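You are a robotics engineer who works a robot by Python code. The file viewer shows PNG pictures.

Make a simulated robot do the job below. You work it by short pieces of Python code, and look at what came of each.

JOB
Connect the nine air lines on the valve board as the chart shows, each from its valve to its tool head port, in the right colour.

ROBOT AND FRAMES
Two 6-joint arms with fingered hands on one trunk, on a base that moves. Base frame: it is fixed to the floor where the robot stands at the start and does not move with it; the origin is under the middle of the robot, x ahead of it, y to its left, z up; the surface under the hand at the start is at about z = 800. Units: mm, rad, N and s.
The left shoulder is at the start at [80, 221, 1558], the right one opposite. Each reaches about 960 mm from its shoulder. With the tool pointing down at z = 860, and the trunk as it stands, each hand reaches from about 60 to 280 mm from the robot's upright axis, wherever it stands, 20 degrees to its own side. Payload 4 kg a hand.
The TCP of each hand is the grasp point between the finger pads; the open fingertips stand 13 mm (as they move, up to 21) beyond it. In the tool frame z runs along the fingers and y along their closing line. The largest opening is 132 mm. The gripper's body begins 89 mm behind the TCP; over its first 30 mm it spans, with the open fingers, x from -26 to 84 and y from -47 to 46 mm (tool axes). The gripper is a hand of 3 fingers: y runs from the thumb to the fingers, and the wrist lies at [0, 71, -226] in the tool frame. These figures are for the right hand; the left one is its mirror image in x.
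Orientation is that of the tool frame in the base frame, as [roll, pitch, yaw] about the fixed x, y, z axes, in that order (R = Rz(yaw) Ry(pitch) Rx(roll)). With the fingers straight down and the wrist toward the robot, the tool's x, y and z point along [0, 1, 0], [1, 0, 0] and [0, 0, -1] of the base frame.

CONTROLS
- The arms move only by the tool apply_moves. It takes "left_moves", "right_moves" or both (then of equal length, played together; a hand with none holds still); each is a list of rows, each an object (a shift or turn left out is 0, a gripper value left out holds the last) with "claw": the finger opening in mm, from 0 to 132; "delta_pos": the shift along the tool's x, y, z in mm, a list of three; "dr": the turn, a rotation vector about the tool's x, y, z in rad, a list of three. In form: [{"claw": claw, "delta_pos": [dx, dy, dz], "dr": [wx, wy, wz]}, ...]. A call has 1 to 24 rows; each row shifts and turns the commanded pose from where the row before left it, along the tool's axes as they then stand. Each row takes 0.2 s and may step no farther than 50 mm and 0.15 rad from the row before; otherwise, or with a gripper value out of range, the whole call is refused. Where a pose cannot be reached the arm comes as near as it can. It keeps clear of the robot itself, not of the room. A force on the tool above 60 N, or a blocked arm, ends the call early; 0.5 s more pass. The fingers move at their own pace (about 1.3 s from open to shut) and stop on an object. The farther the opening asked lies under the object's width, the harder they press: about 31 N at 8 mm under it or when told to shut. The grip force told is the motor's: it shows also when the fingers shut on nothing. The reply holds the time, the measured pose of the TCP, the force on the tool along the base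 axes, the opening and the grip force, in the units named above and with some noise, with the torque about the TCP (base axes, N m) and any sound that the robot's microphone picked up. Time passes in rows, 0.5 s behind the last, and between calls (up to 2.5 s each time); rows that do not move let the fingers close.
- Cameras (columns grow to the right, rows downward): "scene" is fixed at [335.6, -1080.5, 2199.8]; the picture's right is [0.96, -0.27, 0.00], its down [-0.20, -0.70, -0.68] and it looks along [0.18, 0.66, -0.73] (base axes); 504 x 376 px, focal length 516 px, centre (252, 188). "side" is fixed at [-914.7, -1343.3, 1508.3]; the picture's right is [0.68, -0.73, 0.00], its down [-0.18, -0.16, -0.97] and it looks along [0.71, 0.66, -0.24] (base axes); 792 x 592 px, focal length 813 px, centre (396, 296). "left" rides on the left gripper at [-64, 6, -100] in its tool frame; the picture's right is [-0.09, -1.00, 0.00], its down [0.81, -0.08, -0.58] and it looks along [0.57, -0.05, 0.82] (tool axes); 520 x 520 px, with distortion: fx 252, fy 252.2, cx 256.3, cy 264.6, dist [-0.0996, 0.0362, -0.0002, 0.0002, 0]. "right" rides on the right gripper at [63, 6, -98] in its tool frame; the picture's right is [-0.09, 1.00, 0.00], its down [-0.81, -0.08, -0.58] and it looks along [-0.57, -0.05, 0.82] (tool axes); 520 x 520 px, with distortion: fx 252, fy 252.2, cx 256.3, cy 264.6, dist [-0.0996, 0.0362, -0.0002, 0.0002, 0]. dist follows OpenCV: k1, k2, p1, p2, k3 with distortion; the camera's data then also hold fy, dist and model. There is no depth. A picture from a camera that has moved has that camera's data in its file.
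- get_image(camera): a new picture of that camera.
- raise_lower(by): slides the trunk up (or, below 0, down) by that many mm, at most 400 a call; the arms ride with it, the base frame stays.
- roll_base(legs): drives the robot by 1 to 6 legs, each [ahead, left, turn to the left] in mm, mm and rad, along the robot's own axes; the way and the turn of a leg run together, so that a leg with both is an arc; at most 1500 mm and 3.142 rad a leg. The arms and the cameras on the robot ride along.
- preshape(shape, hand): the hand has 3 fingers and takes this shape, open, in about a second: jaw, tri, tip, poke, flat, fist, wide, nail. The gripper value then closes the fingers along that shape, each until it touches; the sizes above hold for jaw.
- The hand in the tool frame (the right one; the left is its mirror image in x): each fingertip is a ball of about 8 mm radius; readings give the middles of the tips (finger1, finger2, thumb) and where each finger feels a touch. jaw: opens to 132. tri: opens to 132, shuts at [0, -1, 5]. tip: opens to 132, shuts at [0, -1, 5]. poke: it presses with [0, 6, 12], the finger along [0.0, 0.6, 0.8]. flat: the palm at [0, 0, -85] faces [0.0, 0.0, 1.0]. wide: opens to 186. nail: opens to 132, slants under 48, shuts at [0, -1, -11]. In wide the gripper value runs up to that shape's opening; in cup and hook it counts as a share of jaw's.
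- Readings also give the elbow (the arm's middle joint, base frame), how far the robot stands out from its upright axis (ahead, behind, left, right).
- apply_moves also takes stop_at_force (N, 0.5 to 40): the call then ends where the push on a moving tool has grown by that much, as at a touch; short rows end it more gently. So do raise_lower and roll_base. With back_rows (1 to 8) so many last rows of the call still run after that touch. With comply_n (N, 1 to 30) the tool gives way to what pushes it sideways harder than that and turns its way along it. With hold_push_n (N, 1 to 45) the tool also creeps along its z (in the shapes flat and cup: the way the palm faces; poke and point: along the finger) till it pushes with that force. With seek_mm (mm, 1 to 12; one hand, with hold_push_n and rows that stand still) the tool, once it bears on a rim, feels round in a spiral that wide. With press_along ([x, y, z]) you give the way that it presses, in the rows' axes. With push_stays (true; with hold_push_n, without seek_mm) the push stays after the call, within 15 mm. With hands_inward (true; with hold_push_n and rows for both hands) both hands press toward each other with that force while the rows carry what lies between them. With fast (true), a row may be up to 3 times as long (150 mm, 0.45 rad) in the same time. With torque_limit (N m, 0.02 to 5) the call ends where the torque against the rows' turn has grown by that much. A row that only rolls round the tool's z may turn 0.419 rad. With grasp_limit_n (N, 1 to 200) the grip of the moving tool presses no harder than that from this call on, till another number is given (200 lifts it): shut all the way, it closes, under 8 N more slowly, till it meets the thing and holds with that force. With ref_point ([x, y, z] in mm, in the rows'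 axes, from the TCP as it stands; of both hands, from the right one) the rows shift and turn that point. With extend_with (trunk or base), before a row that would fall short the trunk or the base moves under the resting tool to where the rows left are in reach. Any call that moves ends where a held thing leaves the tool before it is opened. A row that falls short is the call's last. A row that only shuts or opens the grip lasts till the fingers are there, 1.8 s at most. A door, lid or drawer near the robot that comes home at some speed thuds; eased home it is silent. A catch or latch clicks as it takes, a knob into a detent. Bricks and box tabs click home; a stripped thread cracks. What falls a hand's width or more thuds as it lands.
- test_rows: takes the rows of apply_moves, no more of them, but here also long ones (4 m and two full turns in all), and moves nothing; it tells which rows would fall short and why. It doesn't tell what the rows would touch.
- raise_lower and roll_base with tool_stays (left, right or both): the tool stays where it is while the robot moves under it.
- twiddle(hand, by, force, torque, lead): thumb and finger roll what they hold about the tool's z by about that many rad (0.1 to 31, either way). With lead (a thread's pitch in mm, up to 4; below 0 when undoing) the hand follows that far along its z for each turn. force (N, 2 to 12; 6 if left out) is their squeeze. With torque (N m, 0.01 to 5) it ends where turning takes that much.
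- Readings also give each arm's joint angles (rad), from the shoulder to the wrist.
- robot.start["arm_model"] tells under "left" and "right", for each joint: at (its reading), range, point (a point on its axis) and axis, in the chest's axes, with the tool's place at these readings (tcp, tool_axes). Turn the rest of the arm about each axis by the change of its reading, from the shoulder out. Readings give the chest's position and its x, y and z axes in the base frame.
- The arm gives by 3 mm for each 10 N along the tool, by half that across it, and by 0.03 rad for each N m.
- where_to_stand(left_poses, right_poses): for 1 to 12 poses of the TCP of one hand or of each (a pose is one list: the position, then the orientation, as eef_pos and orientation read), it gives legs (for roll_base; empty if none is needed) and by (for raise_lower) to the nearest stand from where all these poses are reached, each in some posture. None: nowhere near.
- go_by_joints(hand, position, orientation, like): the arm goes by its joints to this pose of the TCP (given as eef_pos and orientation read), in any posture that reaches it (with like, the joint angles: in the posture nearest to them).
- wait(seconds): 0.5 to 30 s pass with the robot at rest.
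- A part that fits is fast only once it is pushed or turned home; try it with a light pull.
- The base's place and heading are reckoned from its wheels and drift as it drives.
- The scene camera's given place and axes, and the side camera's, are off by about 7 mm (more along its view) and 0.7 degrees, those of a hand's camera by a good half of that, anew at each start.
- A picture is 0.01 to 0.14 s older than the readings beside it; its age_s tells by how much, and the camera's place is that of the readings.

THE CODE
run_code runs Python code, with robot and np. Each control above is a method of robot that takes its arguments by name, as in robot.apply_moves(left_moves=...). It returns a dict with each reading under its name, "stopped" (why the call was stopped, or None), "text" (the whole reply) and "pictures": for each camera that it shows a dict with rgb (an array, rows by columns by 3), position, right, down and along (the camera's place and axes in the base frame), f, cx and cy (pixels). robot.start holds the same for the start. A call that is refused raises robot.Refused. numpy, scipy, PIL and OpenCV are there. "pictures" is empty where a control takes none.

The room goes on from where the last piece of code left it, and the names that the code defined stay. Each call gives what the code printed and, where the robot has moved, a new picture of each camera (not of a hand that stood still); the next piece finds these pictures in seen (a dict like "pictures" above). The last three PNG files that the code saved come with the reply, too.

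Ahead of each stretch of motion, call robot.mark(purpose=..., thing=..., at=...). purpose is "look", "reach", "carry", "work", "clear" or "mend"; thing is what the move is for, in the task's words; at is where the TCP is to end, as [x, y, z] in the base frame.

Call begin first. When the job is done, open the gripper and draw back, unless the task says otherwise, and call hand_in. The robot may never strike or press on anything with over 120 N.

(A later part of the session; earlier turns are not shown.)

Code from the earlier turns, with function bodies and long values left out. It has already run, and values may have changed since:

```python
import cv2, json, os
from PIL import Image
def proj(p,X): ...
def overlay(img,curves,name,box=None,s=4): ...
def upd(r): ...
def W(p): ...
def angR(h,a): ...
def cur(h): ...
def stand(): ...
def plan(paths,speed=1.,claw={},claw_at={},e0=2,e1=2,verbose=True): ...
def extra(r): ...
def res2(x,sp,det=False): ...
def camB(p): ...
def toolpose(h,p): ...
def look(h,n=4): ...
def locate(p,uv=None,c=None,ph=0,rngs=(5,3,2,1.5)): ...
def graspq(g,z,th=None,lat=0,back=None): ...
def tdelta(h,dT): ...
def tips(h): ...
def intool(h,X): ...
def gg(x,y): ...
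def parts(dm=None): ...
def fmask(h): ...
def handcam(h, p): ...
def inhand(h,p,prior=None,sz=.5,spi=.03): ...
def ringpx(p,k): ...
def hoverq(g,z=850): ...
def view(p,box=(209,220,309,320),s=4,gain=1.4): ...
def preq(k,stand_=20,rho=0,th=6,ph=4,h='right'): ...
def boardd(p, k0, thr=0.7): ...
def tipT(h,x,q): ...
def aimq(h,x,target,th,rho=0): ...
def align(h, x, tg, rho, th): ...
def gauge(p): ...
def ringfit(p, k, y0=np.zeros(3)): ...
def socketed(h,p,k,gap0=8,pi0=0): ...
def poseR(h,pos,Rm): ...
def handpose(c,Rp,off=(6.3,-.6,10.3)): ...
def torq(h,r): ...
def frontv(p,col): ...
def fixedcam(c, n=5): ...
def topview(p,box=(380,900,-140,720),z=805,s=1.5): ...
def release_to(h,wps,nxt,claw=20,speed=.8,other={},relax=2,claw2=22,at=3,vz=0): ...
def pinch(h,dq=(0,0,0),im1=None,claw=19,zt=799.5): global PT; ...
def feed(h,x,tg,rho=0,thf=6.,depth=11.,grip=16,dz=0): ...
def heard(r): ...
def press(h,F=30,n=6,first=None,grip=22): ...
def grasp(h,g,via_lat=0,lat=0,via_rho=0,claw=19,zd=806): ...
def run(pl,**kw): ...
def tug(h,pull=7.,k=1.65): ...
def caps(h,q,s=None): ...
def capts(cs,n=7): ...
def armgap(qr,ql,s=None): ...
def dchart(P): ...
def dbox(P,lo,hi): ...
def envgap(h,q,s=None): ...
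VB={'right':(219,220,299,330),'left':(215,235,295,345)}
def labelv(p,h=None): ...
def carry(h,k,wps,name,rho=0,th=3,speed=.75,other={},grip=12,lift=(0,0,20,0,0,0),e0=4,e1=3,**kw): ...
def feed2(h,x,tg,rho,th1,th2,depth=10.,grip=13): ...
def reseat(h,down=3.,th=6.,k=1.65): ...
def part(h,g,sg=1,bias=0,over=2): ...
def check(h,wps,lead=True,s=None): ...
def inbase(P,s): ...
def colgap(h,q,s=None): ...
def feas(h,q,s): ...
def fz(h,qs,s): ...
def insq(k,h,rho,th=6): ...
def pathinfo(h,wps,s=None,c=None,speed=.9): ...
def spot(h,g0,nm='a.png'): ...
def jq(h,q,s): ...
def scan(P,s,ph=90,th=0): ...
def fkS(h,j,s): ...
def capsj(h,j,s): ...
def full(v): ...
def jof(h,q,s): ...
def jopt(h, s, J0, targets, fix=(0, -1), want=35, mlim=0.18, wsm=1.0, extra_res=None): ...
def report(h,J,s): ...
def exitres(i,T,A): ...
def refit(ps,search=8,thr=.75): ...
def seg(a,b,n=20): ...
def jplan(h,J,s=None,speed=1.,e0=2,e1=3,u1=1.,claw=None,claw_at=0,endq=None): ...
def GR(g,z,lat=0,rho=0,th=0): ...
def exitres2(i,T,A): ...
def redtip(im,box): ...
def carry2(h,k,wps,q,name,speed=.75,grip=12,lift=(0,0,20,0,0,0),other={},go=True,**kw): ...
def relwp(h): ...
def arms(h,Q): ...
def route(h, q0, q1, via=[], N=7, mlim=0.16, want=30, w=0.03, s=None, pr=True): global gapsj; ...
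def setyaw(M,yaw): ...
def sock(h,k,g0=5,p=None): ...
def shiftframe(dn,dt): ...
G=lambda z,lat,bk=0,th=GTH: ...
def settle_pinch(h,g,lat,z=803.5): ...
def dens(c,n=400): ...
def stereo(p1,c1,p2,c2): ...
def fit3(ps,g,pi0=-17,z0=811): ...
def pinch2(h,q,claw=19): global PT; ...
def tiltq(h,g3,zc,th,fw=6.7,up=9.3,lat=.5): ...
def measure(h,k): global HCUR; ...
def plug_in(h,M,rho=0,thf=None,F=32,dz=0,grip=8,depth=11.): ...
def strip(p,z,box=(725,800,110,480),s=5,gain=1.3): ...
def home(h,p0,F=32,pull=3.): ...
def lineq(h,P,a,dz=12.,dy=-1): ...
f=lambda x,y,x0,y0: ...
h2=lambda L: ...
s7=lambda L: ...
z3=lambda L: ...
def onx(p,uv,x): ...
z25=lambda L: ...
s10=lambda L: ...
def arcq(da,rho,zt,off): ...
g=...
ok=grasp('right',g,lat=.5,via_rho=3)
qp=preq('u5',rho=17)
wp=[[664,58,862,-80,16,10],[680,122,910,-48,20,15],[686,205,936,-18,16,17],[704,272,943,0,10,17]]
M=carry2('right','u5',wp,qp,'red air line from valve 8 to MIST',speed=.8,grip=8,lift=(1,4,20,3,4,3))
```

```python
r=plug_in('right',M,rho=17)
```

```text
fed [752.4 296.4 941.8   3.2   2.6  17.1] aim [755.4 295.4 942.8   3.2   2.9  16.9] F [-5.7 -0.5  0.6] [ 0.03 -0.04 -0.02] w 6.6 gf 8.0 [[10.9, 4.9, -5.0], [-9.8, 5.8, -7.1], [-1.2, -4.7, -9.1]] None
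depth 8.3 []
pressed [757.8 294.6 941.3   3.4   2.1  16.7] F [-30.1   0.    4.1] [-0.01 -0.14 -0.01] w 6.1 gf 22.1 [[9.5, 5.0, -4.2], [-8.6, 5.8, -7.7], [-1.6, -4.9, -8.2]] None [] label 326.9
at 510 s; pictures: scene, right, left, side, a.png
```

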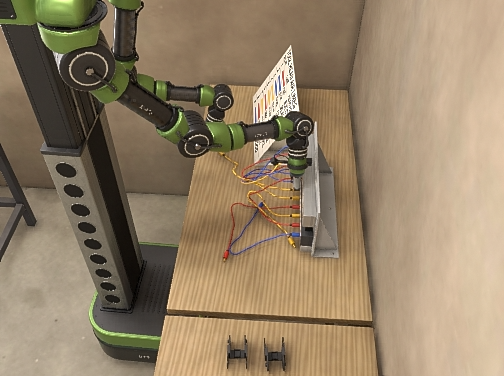

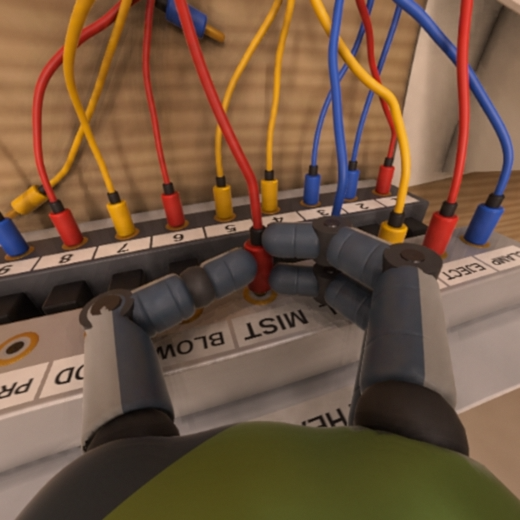

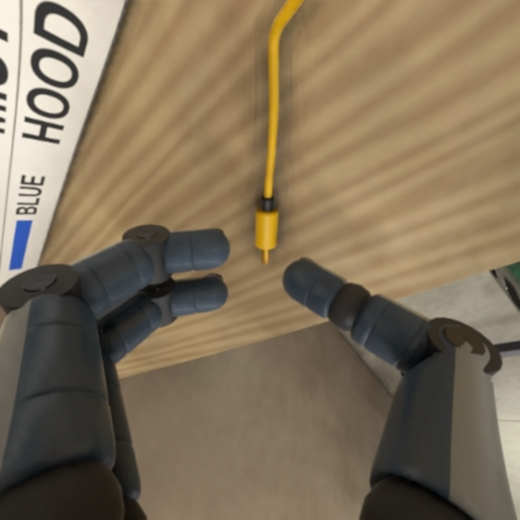

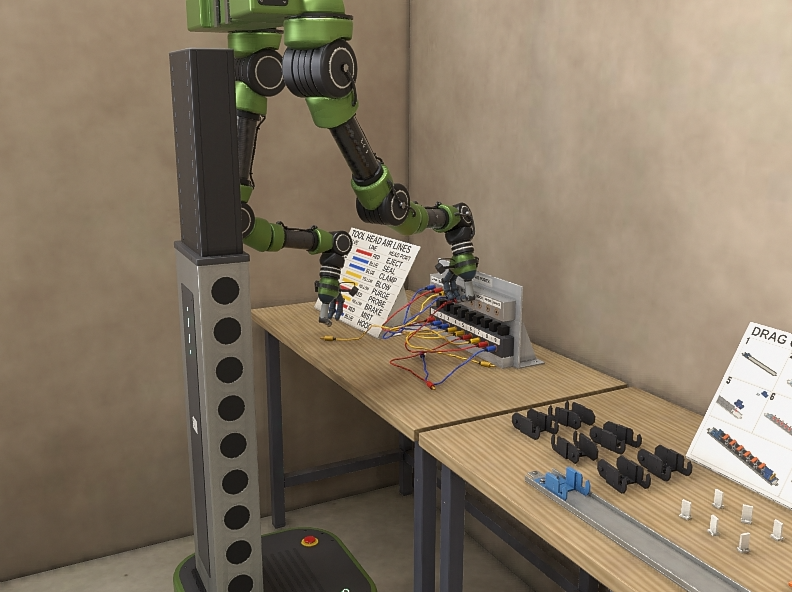

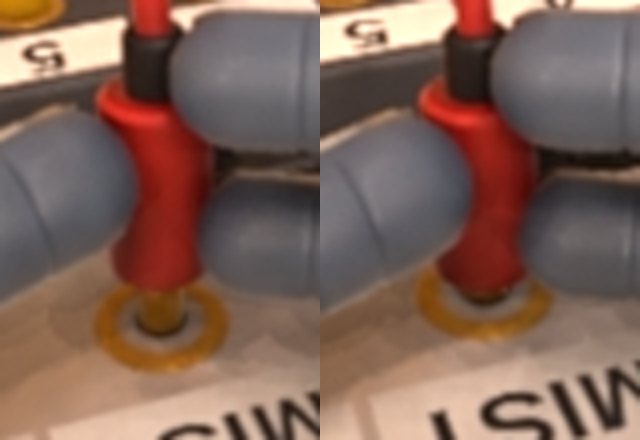

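```python
print(cur('right').round(1),M[1].round(1))
```

```text
[757.8 294.6 941.3   3.4   2.1  16.7] [781.2 292.7 951. ]
at 510 s; pictures: none, as the robot has not moved
```

```python
robot.mark(purpose='work',thing='red plug into the MIST port',at=W([761,296,937]).tolist())
r,p=reseat('right',down=5,th=4.5)
if r['right_grip_width']>7.5 and not r['stopped']: r=home('right',p,32)
else: Image.fromarray(view(p,VB['right'],5,1.5)).save('a.png')
```

```text
reseat [753.  297.5 937.6   3.4   5.2  17. ] F [-0.4  1.1  0. ] w 8.7 gf 14.8 [[10.1, 2.3, -12.7], [-11.1, 4.9, -12.5], [0.6, -9.1, -14.1]] None
pressed [761.9 297.4 935.    3.6   5.   16.8] F [-26.2   1.7   1.1] [ 0.09 -0.42 -0.04] w 8.0 gf 22.3 [[10.7, 3.8, -14.8], [-11.2, 6.6, -12.0], [0.2, -7.1, -15.8]] None ['heard: snap'] label 327.8
tug 17.7 [759.5 297.7 936.7   3.4   5.3  16.9] moved -2.4 F [ 5.9  1.5 -0.7] w 7.1 gf 21.7 None [] label 329.0
at 517 s; pictures: scene, right, left, side, a.png
```

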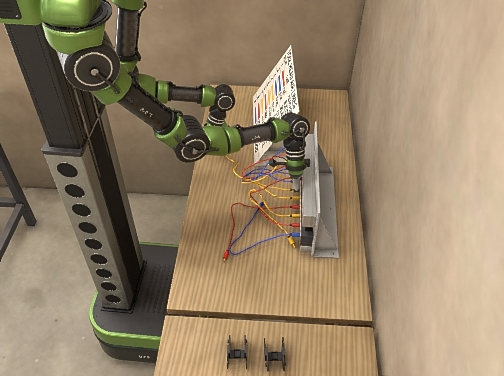

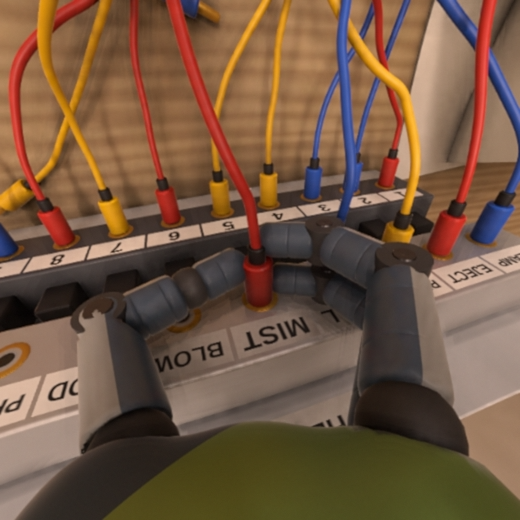

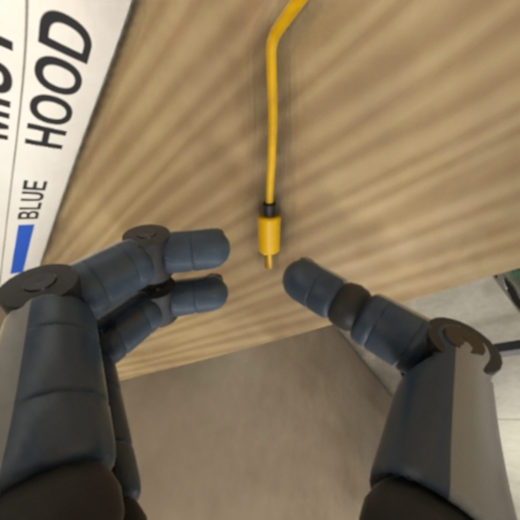

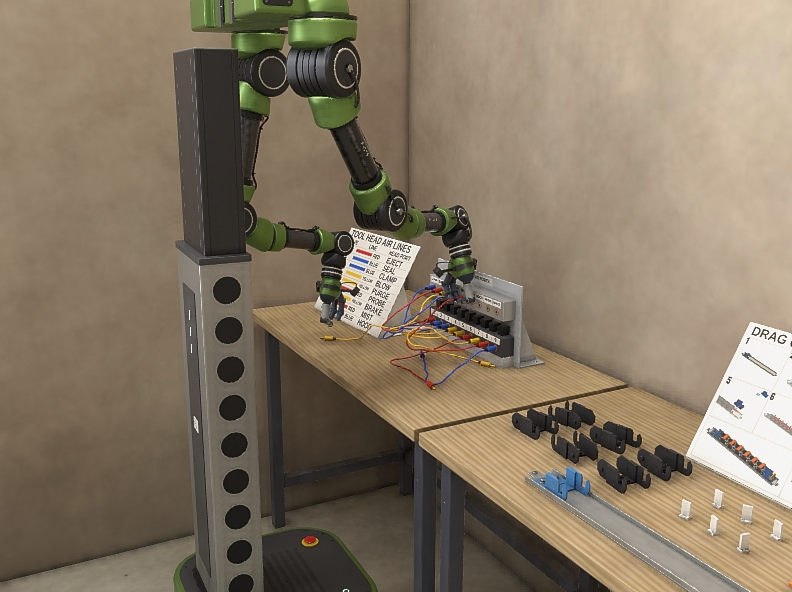

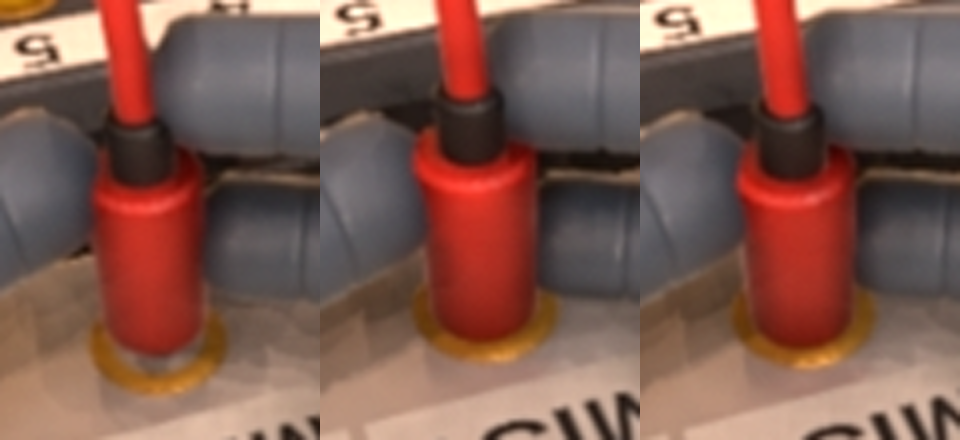

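```python
pR=look('right')
Image.fromarray(cv2.resize(np.clip(pR['rgb'][0:300,0:330]*1.2,0,255).astype(np.uint8),(990,900),interpolation=cv2.INTER_CUBIC)).save('a.png')
sc=fixedcam('scene',10); sd2=fixedcam('side',10)
a=cv2.resize(sc['rgb'][160:280,205:325],(1080,1080),interpolation=cv2.INTER_CUBIC)
Image.fromarray(a).save('b.png')
b=cv2.resize(sd2['rgb'][300:400,375:525],(1350,900),interpolation=cv2.INTER_CUBIC)
Image.fromarray(b).save('c.png')
```

```text
at 517 s; pictures: a.png, b.png, c.png
```

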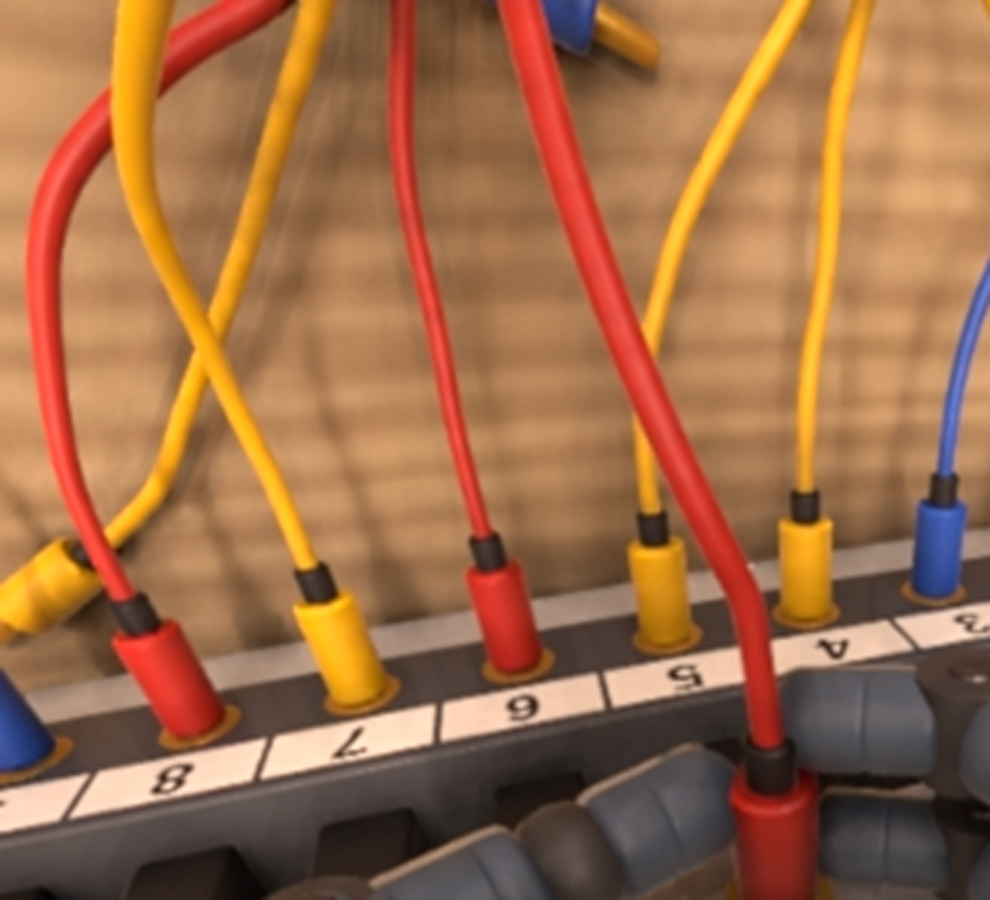

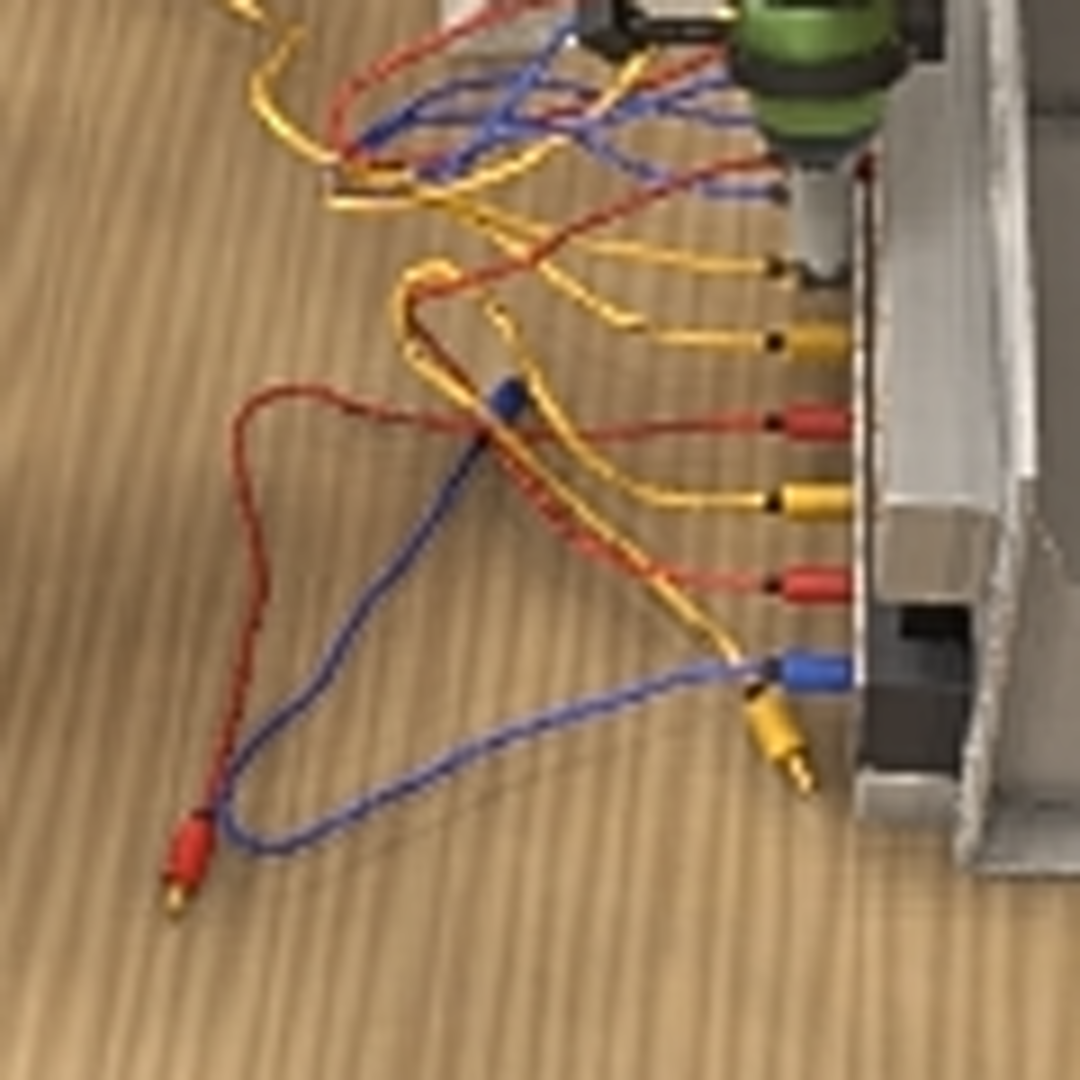

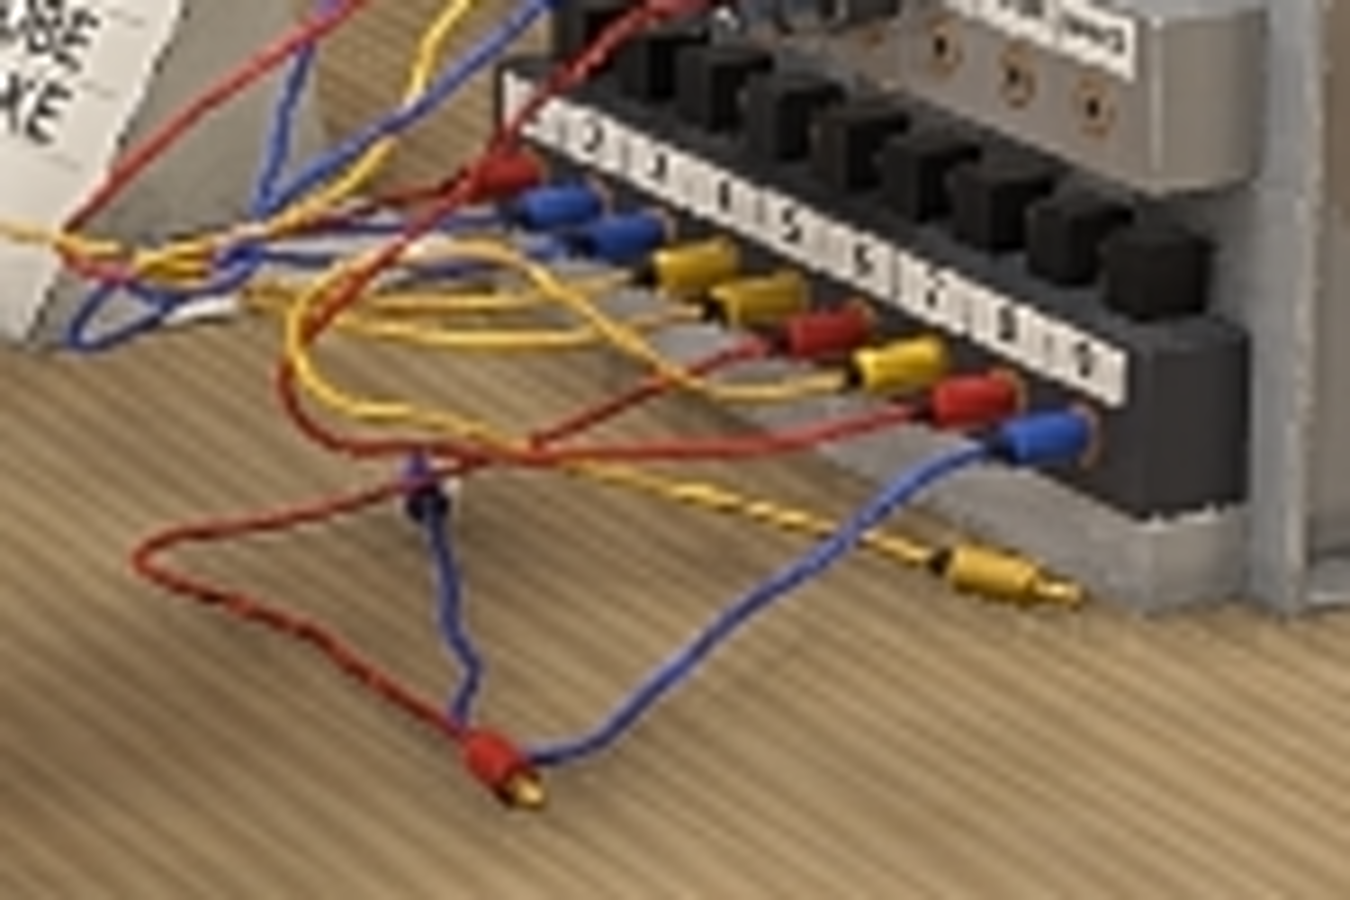

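```python
b9=lambda L:[(205+x/9-.44,160+y/9-.44) for x,y in L]
c9=lambda L:[(375+x/9-.44,300+y/9-.44) for x,y in L]
def st2(A,B): 
    return stereo(sc,b9(A),sd2,c9(B))
Yt=st2([(420,362),(460,395),(510,440),(570,495),(630,555),(690,612),(738,660),(770,730),(805,785)],[(300,345),(315,385),(350,408),(420,415),(500,440),(600,470),(750,510),(850,540),(935,560),(990,575),(1075,592)]); print('Ytail\n',Yt)
Yf=st2([(760,502),(700,502),(650,495),(590,450),(540,392),(500,320),(470,285),(440,268)],[(840,380),(780,390),(720,392),(680,375),(600,315),(540,270),(490,245),(440,245),(390,262),(330,285)]); print('Yfirst\n',Yf)
Ya=st2([(420,270),(403,290),(400,320),(408,345)],[(390,262),(340,280),(305,305),(293,335),(305,375),(330,400)]); print('Yapex\n',Ya)
Rf=st2([(750,586),(690,584),(630,570),(580,535),(530,480),(480,410),(440,355),(415,320)],[(915,412),(850,428),(780,443),(680,452),(560,455),(440,453),(350,448),(305,420),(285,385),(290,355)]); print('Rfirst\n',Rf)
Rs=st2([(420,298),(470,285),(530,260),(600,220),(680,185),(750,165)],[(295,350),(330,315),(400,245),(470,185),(520,120),(580,60),(640,15)]); print('Rsecond\n',Rs)
Bf=st2([(750,668),(690,678),(600,710),(500,745),(400,795),(310,843),(270,852)],[(980,450),(930,470),(870,525),(800,575),(700,650),(620,730),(570,755),(520,762)]); print('Bfirst\n',Bf)
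Bt=st2([(228,800),(260,740),(320,680),(380,590),(440,500),(480,440),(505,400)],[(455,725),(475,680),(455,630),(440,560),(430,515),(425,490),(418,460)]); print('Btail\n',Bt)
R1=st2([(750,424),(650,430),(560,432),(450,422),(360,410),(300,388),(245,420),(245,500),(262,580),(235,720),(212,800),(188,855)],[(770,345),(680,385),(560,435),(420,483),(300,520),(180,535),(140,560),(180,590),(310,630),(400,695),(460,735),(495,765)]); print('R1\n',R1)
```

```text
Ytail
 [[614.8 280.1 843.    0.3]
 [631.6 264.5 842.5   0.5]
 [651.6 249.6 835.6   0.5]
 [676.2 229.8 828.2   0.4]
 [700.  207.2 822.4   0.2]
 [724.  186.9 815.1   0.5]
 [742.8 168.9 810.8   0.5]
 [755.3 137.2 810.8   0.1]
 [768.4 113.2 810.9   0.3]]
Yfirst
 [[747.5 212.5 851.7   0.3]
 [724.8 210.9 851.8   0.3]
 [705.9 211.1 853.8   0.3]
 [682.5 219.  868.4   0.1]
 [662.7 230.1 886.7   0. ]
 [646.1 255.6 897.    0.3]
 [633.4 281.6 887.    0.1]
 [620.9 300.  875.6   0. ]]
Yapex
 [[613.1 305.2 867.8   0.6]
 [607.7 283.9 879.5   0. ]
 [608.4 256.  893.3   0. ]
 [609.9 285.7 846.    0.1]]
Rfirst
 [[744.3 171.6 852.4   0.3]
 [722.3 172.5 850.3   0.2]
 [699.9 180.4 846.6   0.3]
 [680.8 198.9 842.3   0.3]
 [660.3 230.7 835.1   0.4]
 [639.3 270.5 827.5   0.4]
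 [621.9 299.6 825.3   0.5]
 [611.3 307.3 836.5   0.4]]
Rsecond
 [[614.  289.5 869.4   0. ]
 [633.7 272.3 897.3   0.1]
 [655.9 273.4 912.    0. ]
 [681.2 269.4 940.3   0. ]
 [710.  278.9 951.5   0.1]
 [733.3 301.8 944.9   7.8]]
Bfirst
 [[745.1 133.9 851.9   0.3]
 [723.7 131.6 846.6   0.1]
 [691.7 127.2 829.8   0.1]
 [656.1 112.8 823.9   0.1]
 [620.9  91.3 818.8   0.1]
 [589.7  72.9 811.2   0. ]
 [575.3  70.2 807.8   0.1]]
Btail
 [[555.4  91.7 813.9   8.6]
 [567.4 116.9 812.3   0. ]
 [586.6 152.6 804.1   0. ]
 [605.8 198.6 802.4   0. ]
 [625.9 241.7 806.4   0.1]
 [639.6 271.6 808.4   0.1]
 [648.2 290.7 811.2   0.1]]
R1
 [[742.9 251.9 850.5   0. ]
 [705.1 256.8 838.    0.3]
 [670.  352.  722.6   0.1]
 [625.4 323.9 757.2   0.4]
 [591.3 283.7 808.4   0.5]
 [566.8 295.8 804.9   0.4]
 [547.4 270.7 813.    0.1]
 [553.4 211.2 835.8   0.4]
 [565.4 152.6 861.8   0.1]
 [556.6 131.5 803.9   0.1]
 [552.   92.6 806.4   0.1]
 [559.8 -36.  953.5   0.3]]
at 517 s; pictures: none, as the robot has not moved
```

```python
wps=[np.array([712,282,992,0,8,14.]),np.array([612,250,962,0,6,8.])]
Q=pathinfo('right',[relwp('right')]+wps,speed=.8); print(arms('right',Q))
r=release_to('right',wps,'yellow air line from valve 7: draw its tail out',claw=21,relax=3,claw2=18); extra(r)
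pR=look('right',6); print(cur('right').round(1))
Image.fromarray(cv2.resize(np.clip(pR['rgb']*1.2,0,255).astype(np.uint8),(1300,1300),interpolation=cv2.INTER_CUBIC)).save('a.png')
sc=fixedcam('scene',10); sd2=fixedcam('side',10)
```

```text
margin [0.39, 0.32, 0.21, 0.14, 0.1, 0.08, 0.08, 0.08]
env [9, 18, 42, 72, 100, 128, 145, 153]
col [170, 169, 166, 162, 150, 134, 126, 123]
(133, 'wrist', 'wrist')
right rows 8 margins [0.4, 0.32, 0.2, 0.14, 0.1, 0.08, 0.08, 0.08]
  > right joints allow a turn about the tool's z of: [0.175, -1.92]
[611.7 248.9 960.    0.2   6.2   7.9]
at 520 s; pictures: scene, right, side, a.png
```

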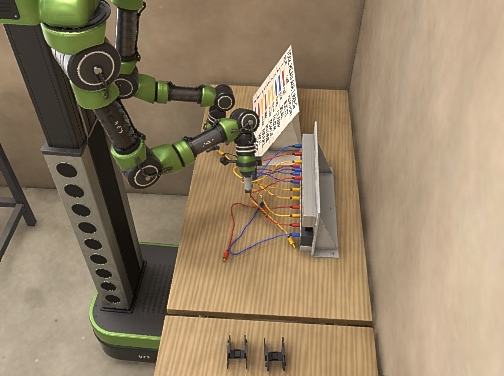

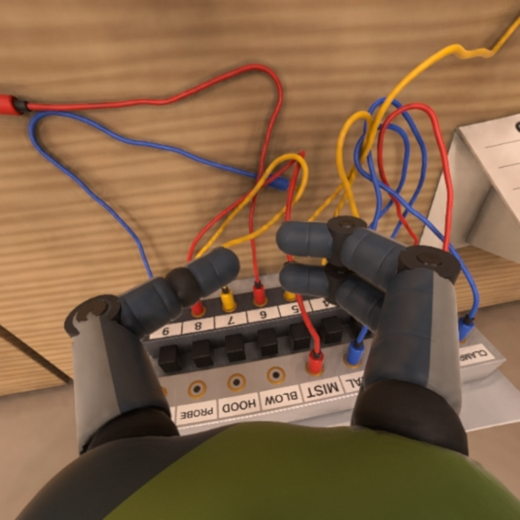

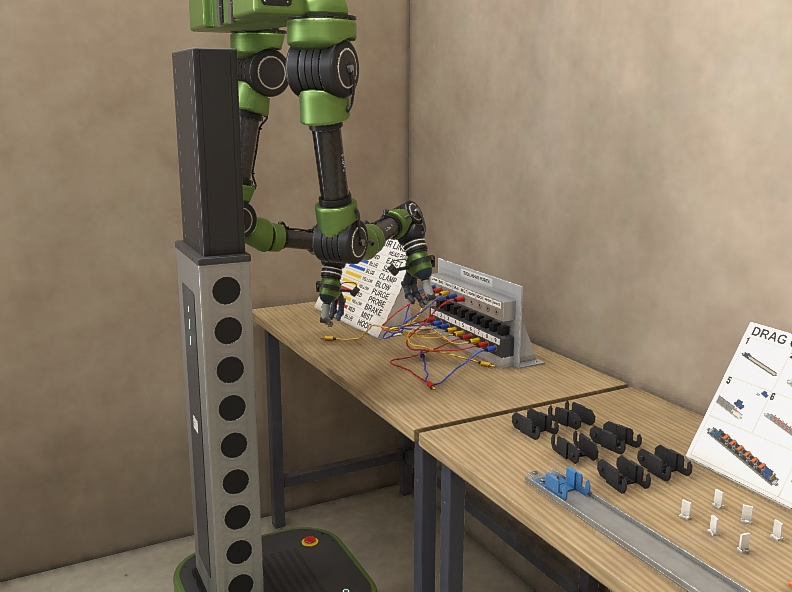

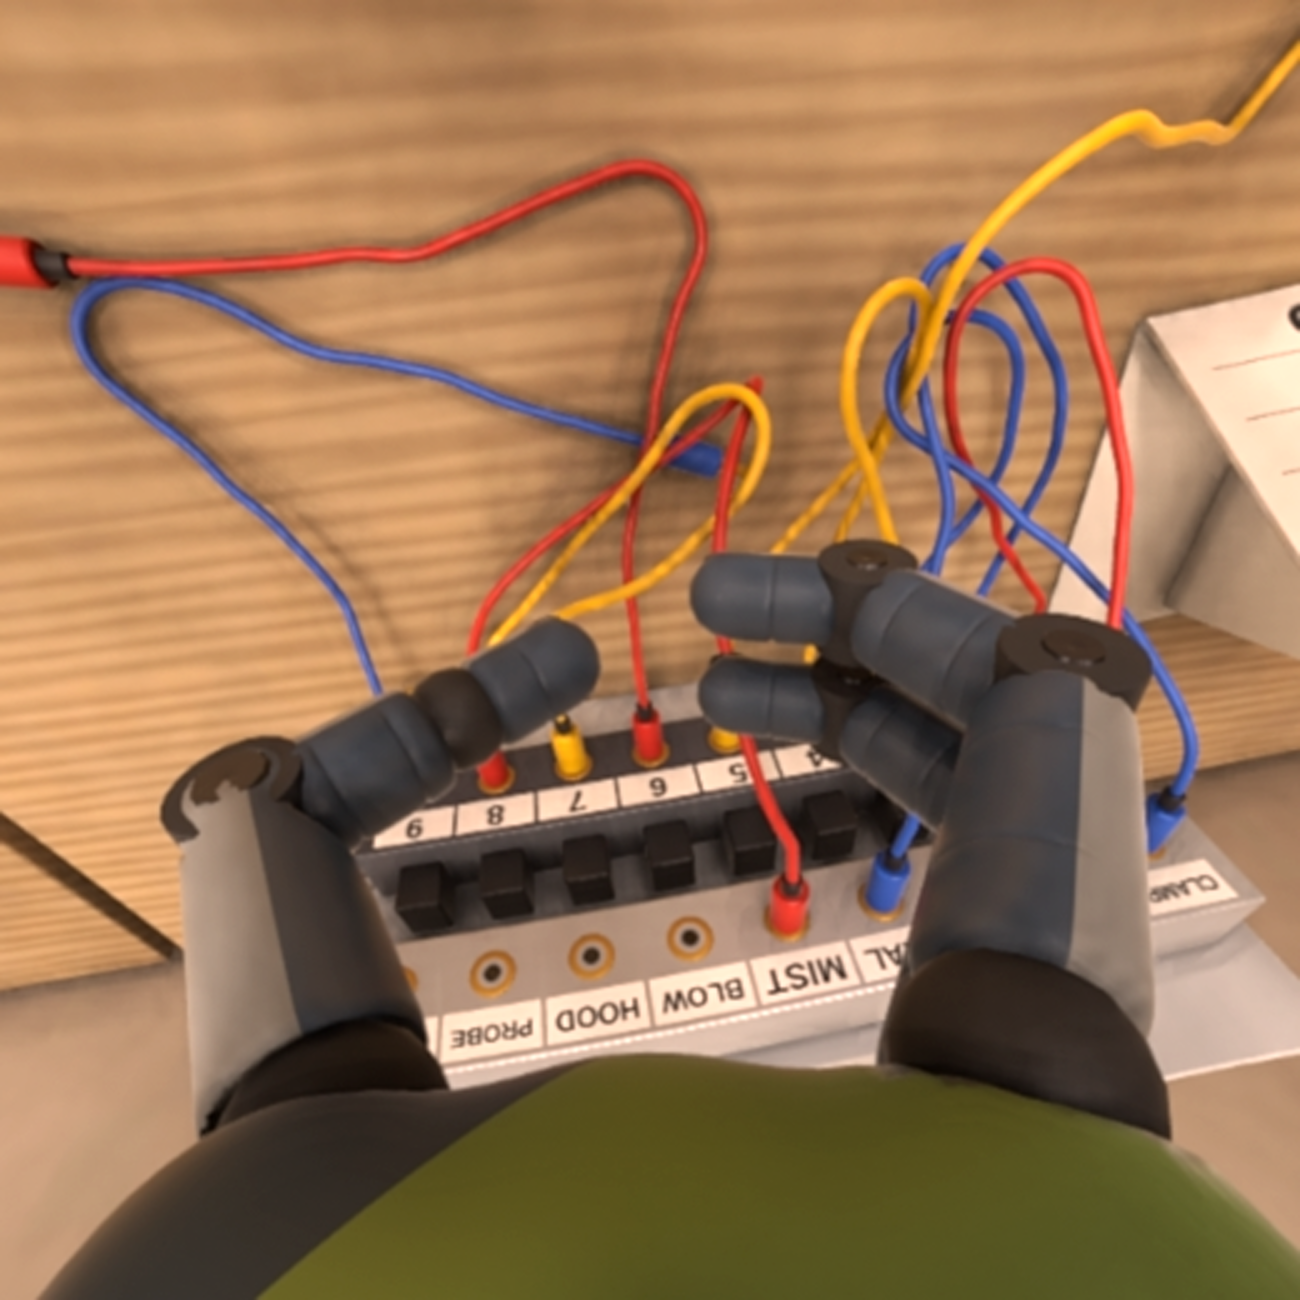

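```python
h25=lambda L:[(x/2.5-.3,y/2.5-.3) for x,y in L]
a=cv2.resize(np.clip(pR['rgb'][130:290,170:330]*1.2,0,255).astype(np.uint8),(800,800),interpolation=cv2.INTER_CUBIC)
b=cv2.resize(sd2['rgb'][305:385,395:475],(800,800),interpolation=cv2.INTER_CUBIC)
Image.fromarray(np.hstack([a,b])).save('a.png')
Yt=stereo(pR,h25([(762,410),(745,393),(720,391),(695,402),(670,430),(645,465),(610,510),(570,555),(530,600),(497,640)]),sd2,c9([(340,280),(305,305),(293,335),(305,375),(315,385),(350,408),(420,415),(500,440),(600,470),(750,510),(850,540),(935,560)])); print(Yt)
Yf=stereo(pR,h25([(565,612),(620,595),(670,560),(710,525),(745,485),(763,445)]),sd2,c9([(840,380),(780,390),(720,392),(680,375),(600,315),(540,270),(490,245),(440,245),(390,262),(340,280),(305,305)])); print(Yf)
Rf=stereo(pR,h25([(473,650),(485,605),(520,565),(570,525),(620,490),(680,450),(730,410),(755,383)]),sd2,c9([(915,412),(850,428),(780,443),(680,452),(560,455),(440,453),(350,448),(305,420),(285,385)])); print(Rf)
Rs=stereo(pR,h25([(748,405),(737,440),(727,480),(720,530)]),sd2,c9([(285,385),(295,350),(330,315),(400,245),(470,185),(520,120),(580,60),(640,15)])); print(Rs)
```

```text
[[609.2 301.9 864.5   0.1]
 [606.1 298.2 857.1   0.9]
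 [605.1 290.9 853.4   0.1]
 [609.8 283.6 846.8   0.2]
 [620.7 274.9 841.6   0.4]
 [631.8 264.7 842.4   0.2]
 [650.8 249.7 836.3   0.4]
 [672.1 230.4 829.6   0. ]
 [694.8 208.4 824.2   0. ]
 [718.9 187.  817.5   0.3]]
[[655.5 227.8 892.    0.1]
 [648.4 246.4 897.5   0.2]
 [639.9 263.6 895.5   0.4]
 [634.1 278.1 888.6   0. ]
 [626.1 291.5 881.1   0.2]
 [616.6 299.4 874.3   0.3]]
[[700.  182.1 846.2   0.3]
 [679.8 192.7 844.2   0.1]
 [666.3 210.4 840.3   0. ]
 [655.3 233.  835.3   0.4]
 [646.  254.9 831.    0.4]
 [636.3 281.  824.5   0.3]
 [622.9 301.6 824.6   0.2]
 [607.5 305.7 843.8   0.2]]
[[609.1 299.  858.6   0.2]
 [616.3 292.2 869.1   0.3]
 [624.  286.1 879.8   0.3]
 [634.4 280.3 892.5   0.3]]
at 520 s; pictures: a.png
```

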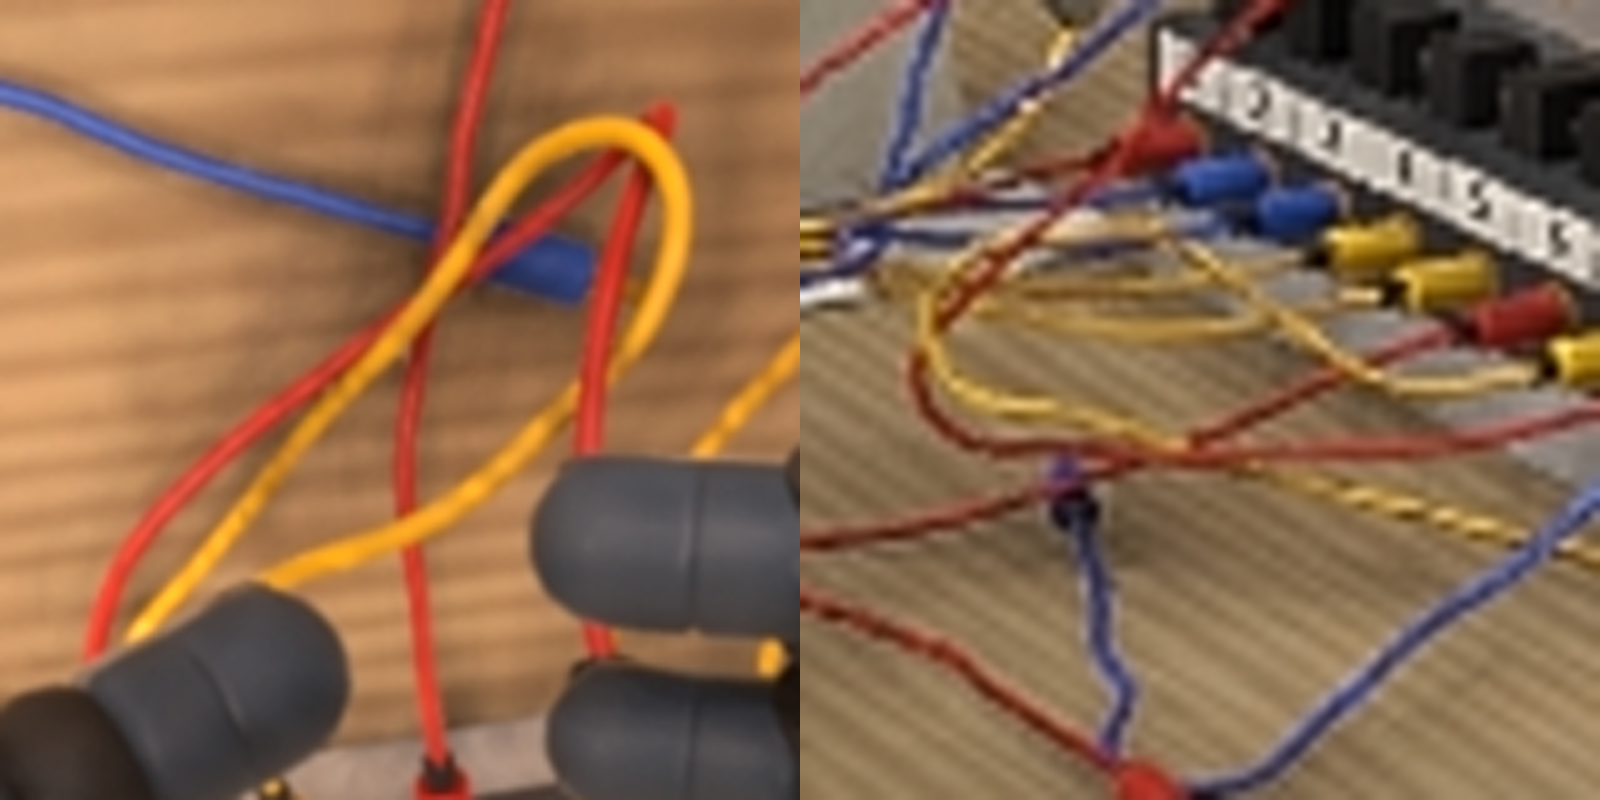

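```python
s=stand(); P=[622,274,842]
for zc in (1556,1585):
  s2=(s[0],s[1],s[2],zc); print(zc)
  for h,phs,rhos in (('right',(-41,-55),(35,50,62)),('left',(139,),(-35,-50,-62)),('left',(-41,),(35,50))):
    for ph in phs:
      print(h,ph,[(rho,th,tuple(float(v) for v in feas(h,lineq(h,P,[ph,th,rho],dz=2,dy=0),s2))) for rho in rhos for th in (-10,10)])
s2=(s[0],s[1],s[2],1576)
for ph in (-60,-90,-120,85):
    print(ph)
    for n in (660,620,580,540,500,460):
        print(n,[ (lambda f:(float(f[0]),int(f[2])))(feas('right',[n,t,800,ph,4,0],s2)) for t in (250,200,150,100,50,0)])
```

```text
1556
right -41 [(35, -10, (0.54, 121.0, 136.0)), (35, 10, (0.61, 134.0, 113.0)), (50, -10, (0.82, 134.0, 118.0)), (50, 10, (0.95, 139.0, 106.0)), (62, -10, (0.92, 140.0, 111.0)), (62, 10, (0.95, 142.0, 104.0))]
right -55 [(35, -10, (0.56, 120.0, 126.0)), (35, 10, (0.58, 130.0, 113.0)), (50, -10, (0.88, 135.0, 108.0)), (50, 10, (0.91, 138.0, 108.0)), (62, -10, (0.98, 140.0, 102.0)), (62, 10, (0.96, 142.0, 110.0))]
left 139 [(-35, -10, (0.81, 134.0, 114.0)), (-35, 10, (0.6, 111.0, 155.0)), (-50, -10, (0.85, 139.0, 110.0)), (-50, 10, (0.52, 123.0, 151.0)), (-62, -10, (0.67, 142.0, 109.0)), (-62, 10, (0.23, 130.0, 153.0))]
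left -41 [(35, -10, (-1.0, -999.0, -999.0)), (35, 10, (0.42, 142.0, 112.0)), (50, -10, (-1.0, -999.0, -999.0)), (50, 10, (-1.0, -999.0, -999.0))]
1585
right -41 [(35, -10, (0.64, 121.0, 144.0)), (35, 10, (0.71, 134.0, 117.0)), (50, -10, (0.83, 134.0, 126.0)), (50, 10, (0.92, 139.0, 108.0)), (62, -10, (0.77, 140.0, 120.0)), (62, 10, (0.86, 142.0, 105.0))]
right -55 [(35, -10, (0.66, 120.0, 132.0)), (35, 10, (0.67, 130.0, 117.0)), (50, -10, (0.89, 135.0, 113.0)), (50, 10, (0.9, 138.0, 108.0)), (62, -10, (0.83, 140.0, 107.0)), (62, 10, (0.85, 142.0, 108.0))]
left 139 [(-35, -10, (0.85, 134.0, 118.0)), (-35, 10, (0.52, 111.0, 162.0)), (-50, -10, (0.7, 139.0, 114.0)), (-50, 10, (0.3, 123.0, 159.0)), (-62, -10, (0.47, 142.0, 116.0)), (-62, 10, (-1.0, -999.0, -999.0))]
left -41 [(35, -10, (-1.0, -999.0, -999.0)), (35, 10, (0.16, 142.0, 130.0)), (50, -10, (-1.0, -999.0, -999.0)), (50, 10, (-1.0, -999.0, -999.0))]
-60
660 [(-1.0, -999), (-1.0, -999), (-1.0, -999), (-1.0, -999), (0.09, 185), (0.13, 186)]
620 [(-1.0, -999), (0.03, 177), (0.27, 176), (0.31, 176), (0.31, 177), (0.34, 178)]
580 [(0.18, 169), (0.27, 168), (0.24, 168), (0.24, 168), (0.26, 169), (0.29, 170)]
540 [(0.25, 162), (0.21, 152), (0.19, 145), (0.2, 142), (0.23, 142), (0.27, 147)]
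500 [(0.2, 133), (0.17, 126), (0.17, 121), (0.18, 117), (0.21, 114), (0.26, 115)]
460 [(0.18, 113), (0.16, 111), (0.16, 108), (0.17, 102), (0.21, 95), (0.27, 89)]
-90
660 [(-1.0, -999), (-1.0, -999), (-1.0, -999), (-1.0, -999), (-1.0, -999), (-1.0, -999)]
620 [(-1.0, -999), (-0.04, 182), (0.21, 180), (0.3, 180), (0.28, 181), (0.29, 183)]
580 [(0.21, 172), (0.29, 171), (0.24, 171), (0.22, 172), (0.21, 173), (0.22, 175)]
540 [(0.3, 164), (0.24, 161), (0.2, 157), (0.18, 156), (0.17, 160), (0.18, 167)]
500 [(0.27, 138), (0.22, 132), (0.19, 128), (0.16, 125), (0.16, 126), (0.17, 133)]
460 [(0.27, 117), (0.22, 113), (0.19, 109), (0.16, 104), (0.16, 100), (0.17, 102)]
-120
660 [(-1.0, -999), (-1.0, -999), (-1.0, -999), (-1.0, -999), (-1.0, -999), (-1.0, -999)]
620 [(-1.0, -999), (0.19, 179), (0.3, 180), (0.35, 181), (0.32, 182), (0.31, 185)]
580 [(0.36, 171), (0.39, 171), (0.33, 172), (0.28, 173), (0.25, 175), (0.23, 177)]
540 [(0.43, 162), (0.36, 156), (0.3, 154), (0.25, 157), (0.21, 165), (0.19, 169)]
500 [(0.43, 132), (0.36, 128), (0.3, 125), (0.24, 125), (0.2, 130), (0.17, 142)]
460 [(0.45, 114), (0.38, 110), (0.31, 104), (0.25, 100), (0.2, 99), (0.17, 108)]
85
660 [(0.62, 147), (0.71, 141), (0.52, 138), (0.24, 138), (-0.07, 144), (0.1, 155)]
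620 [(0.75, 122), (0.81, 118), (0.58, 114), (0.28, 111), (-0.08, 112), (0.14, 120)]
580 [(0.85, 110), (0.89, 106), (0.65, 100), (0.32, 92), (-0.09, 86), (0.2, 89)]
540 [(0.94, 109), (0.93, 108), (0.76, 100), (0.4, 84), (-0.1, 67), (0.29, 61)]
500 [(0.94, 120), (0.86, 123), (0.79, 113), (0.51, 89), (-0.12, 56), (0.42, 35)]
460 [(0.86, 139), (0.79, 147), (0.71, 139), (0.66, 106), (-0.11, 52), (0.61, 9)]
at 520 s; pictures: none, as the robot has not moved
```

```python
qP=lineq('right',[623,273,842],[-42,0,61],dz=0,dy=0); ax=angR('right',qP[3:])[:,2]
wps=[np.array([590,232,930,-20,4,32.]),np.r_[qP[:3]-62*ax+[0,0,8],-38,0,56],np.r_[qP[:3]-30*ax,qP[3:]]]
Q=pathinfo('right',wps,speed=.75); print(arms('right',Q),np.round(wps))
robot.mark(purpose='mend',thing='yellow air line from valve 7: draw its tail out from under the other lines',at=W(qP[:3]).tolist())
r=upd(robot.preshape(shape='jaw',hand='right')); extra(r)
r=run(plan({'right':wps},speed=.7,e0=2,e1=3,claw={'right':18},verbose=False)); extra(r)
pB=look('right'); print(cur('right').round(1),r['right_fingertips'])
cv=[(proj(pB,np.array([W(x[:3]) for x in L_])),c_) for L_,c_ in ((Yt,(0,255,0)),(Rf,(0,255,255)),(Rs,(0,255,255)),(Yf,(0,255,0)))]
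Image.fromarray(overlay(np.clip(pB['rgb']*1.2,0,255).astype(np.uint8),cv,None,(110,80,410,380),3)).save('a.png')
```

```text
margin [0.09, 0.11, 0.14, 0.19, 0.26, 0.33, 0.43, 0.53, 0.66, 0.79, 0.85, 0.88, 0.91]
env [155, 158, 162, 165, 167, 168, 169, 171, 174, 175, 175, 165, 158]
col [123, 120, 116, 112, 108, 105, 101, 98, 94, 92, 91, 94, 96]
(139, 'wrist', 'wrist') [[590. 232. 930. -20.   4.  32.]
 [587. 233. 880. -38.   0.  56.]
 [605. 254. 857. -42.   0.  61.]]
  > right joints allow a turn about the tool's z of: [3.491, -2.094]
[603.3 256.1 855.7 -42.7  -0.5  60.7] [[12.5, 17.2, 5.3], [-11.7, 16.9, 5.1], [0.4, -17.8, 3.3]]
at 525 s; pictures: scene, right, side, a.png
```

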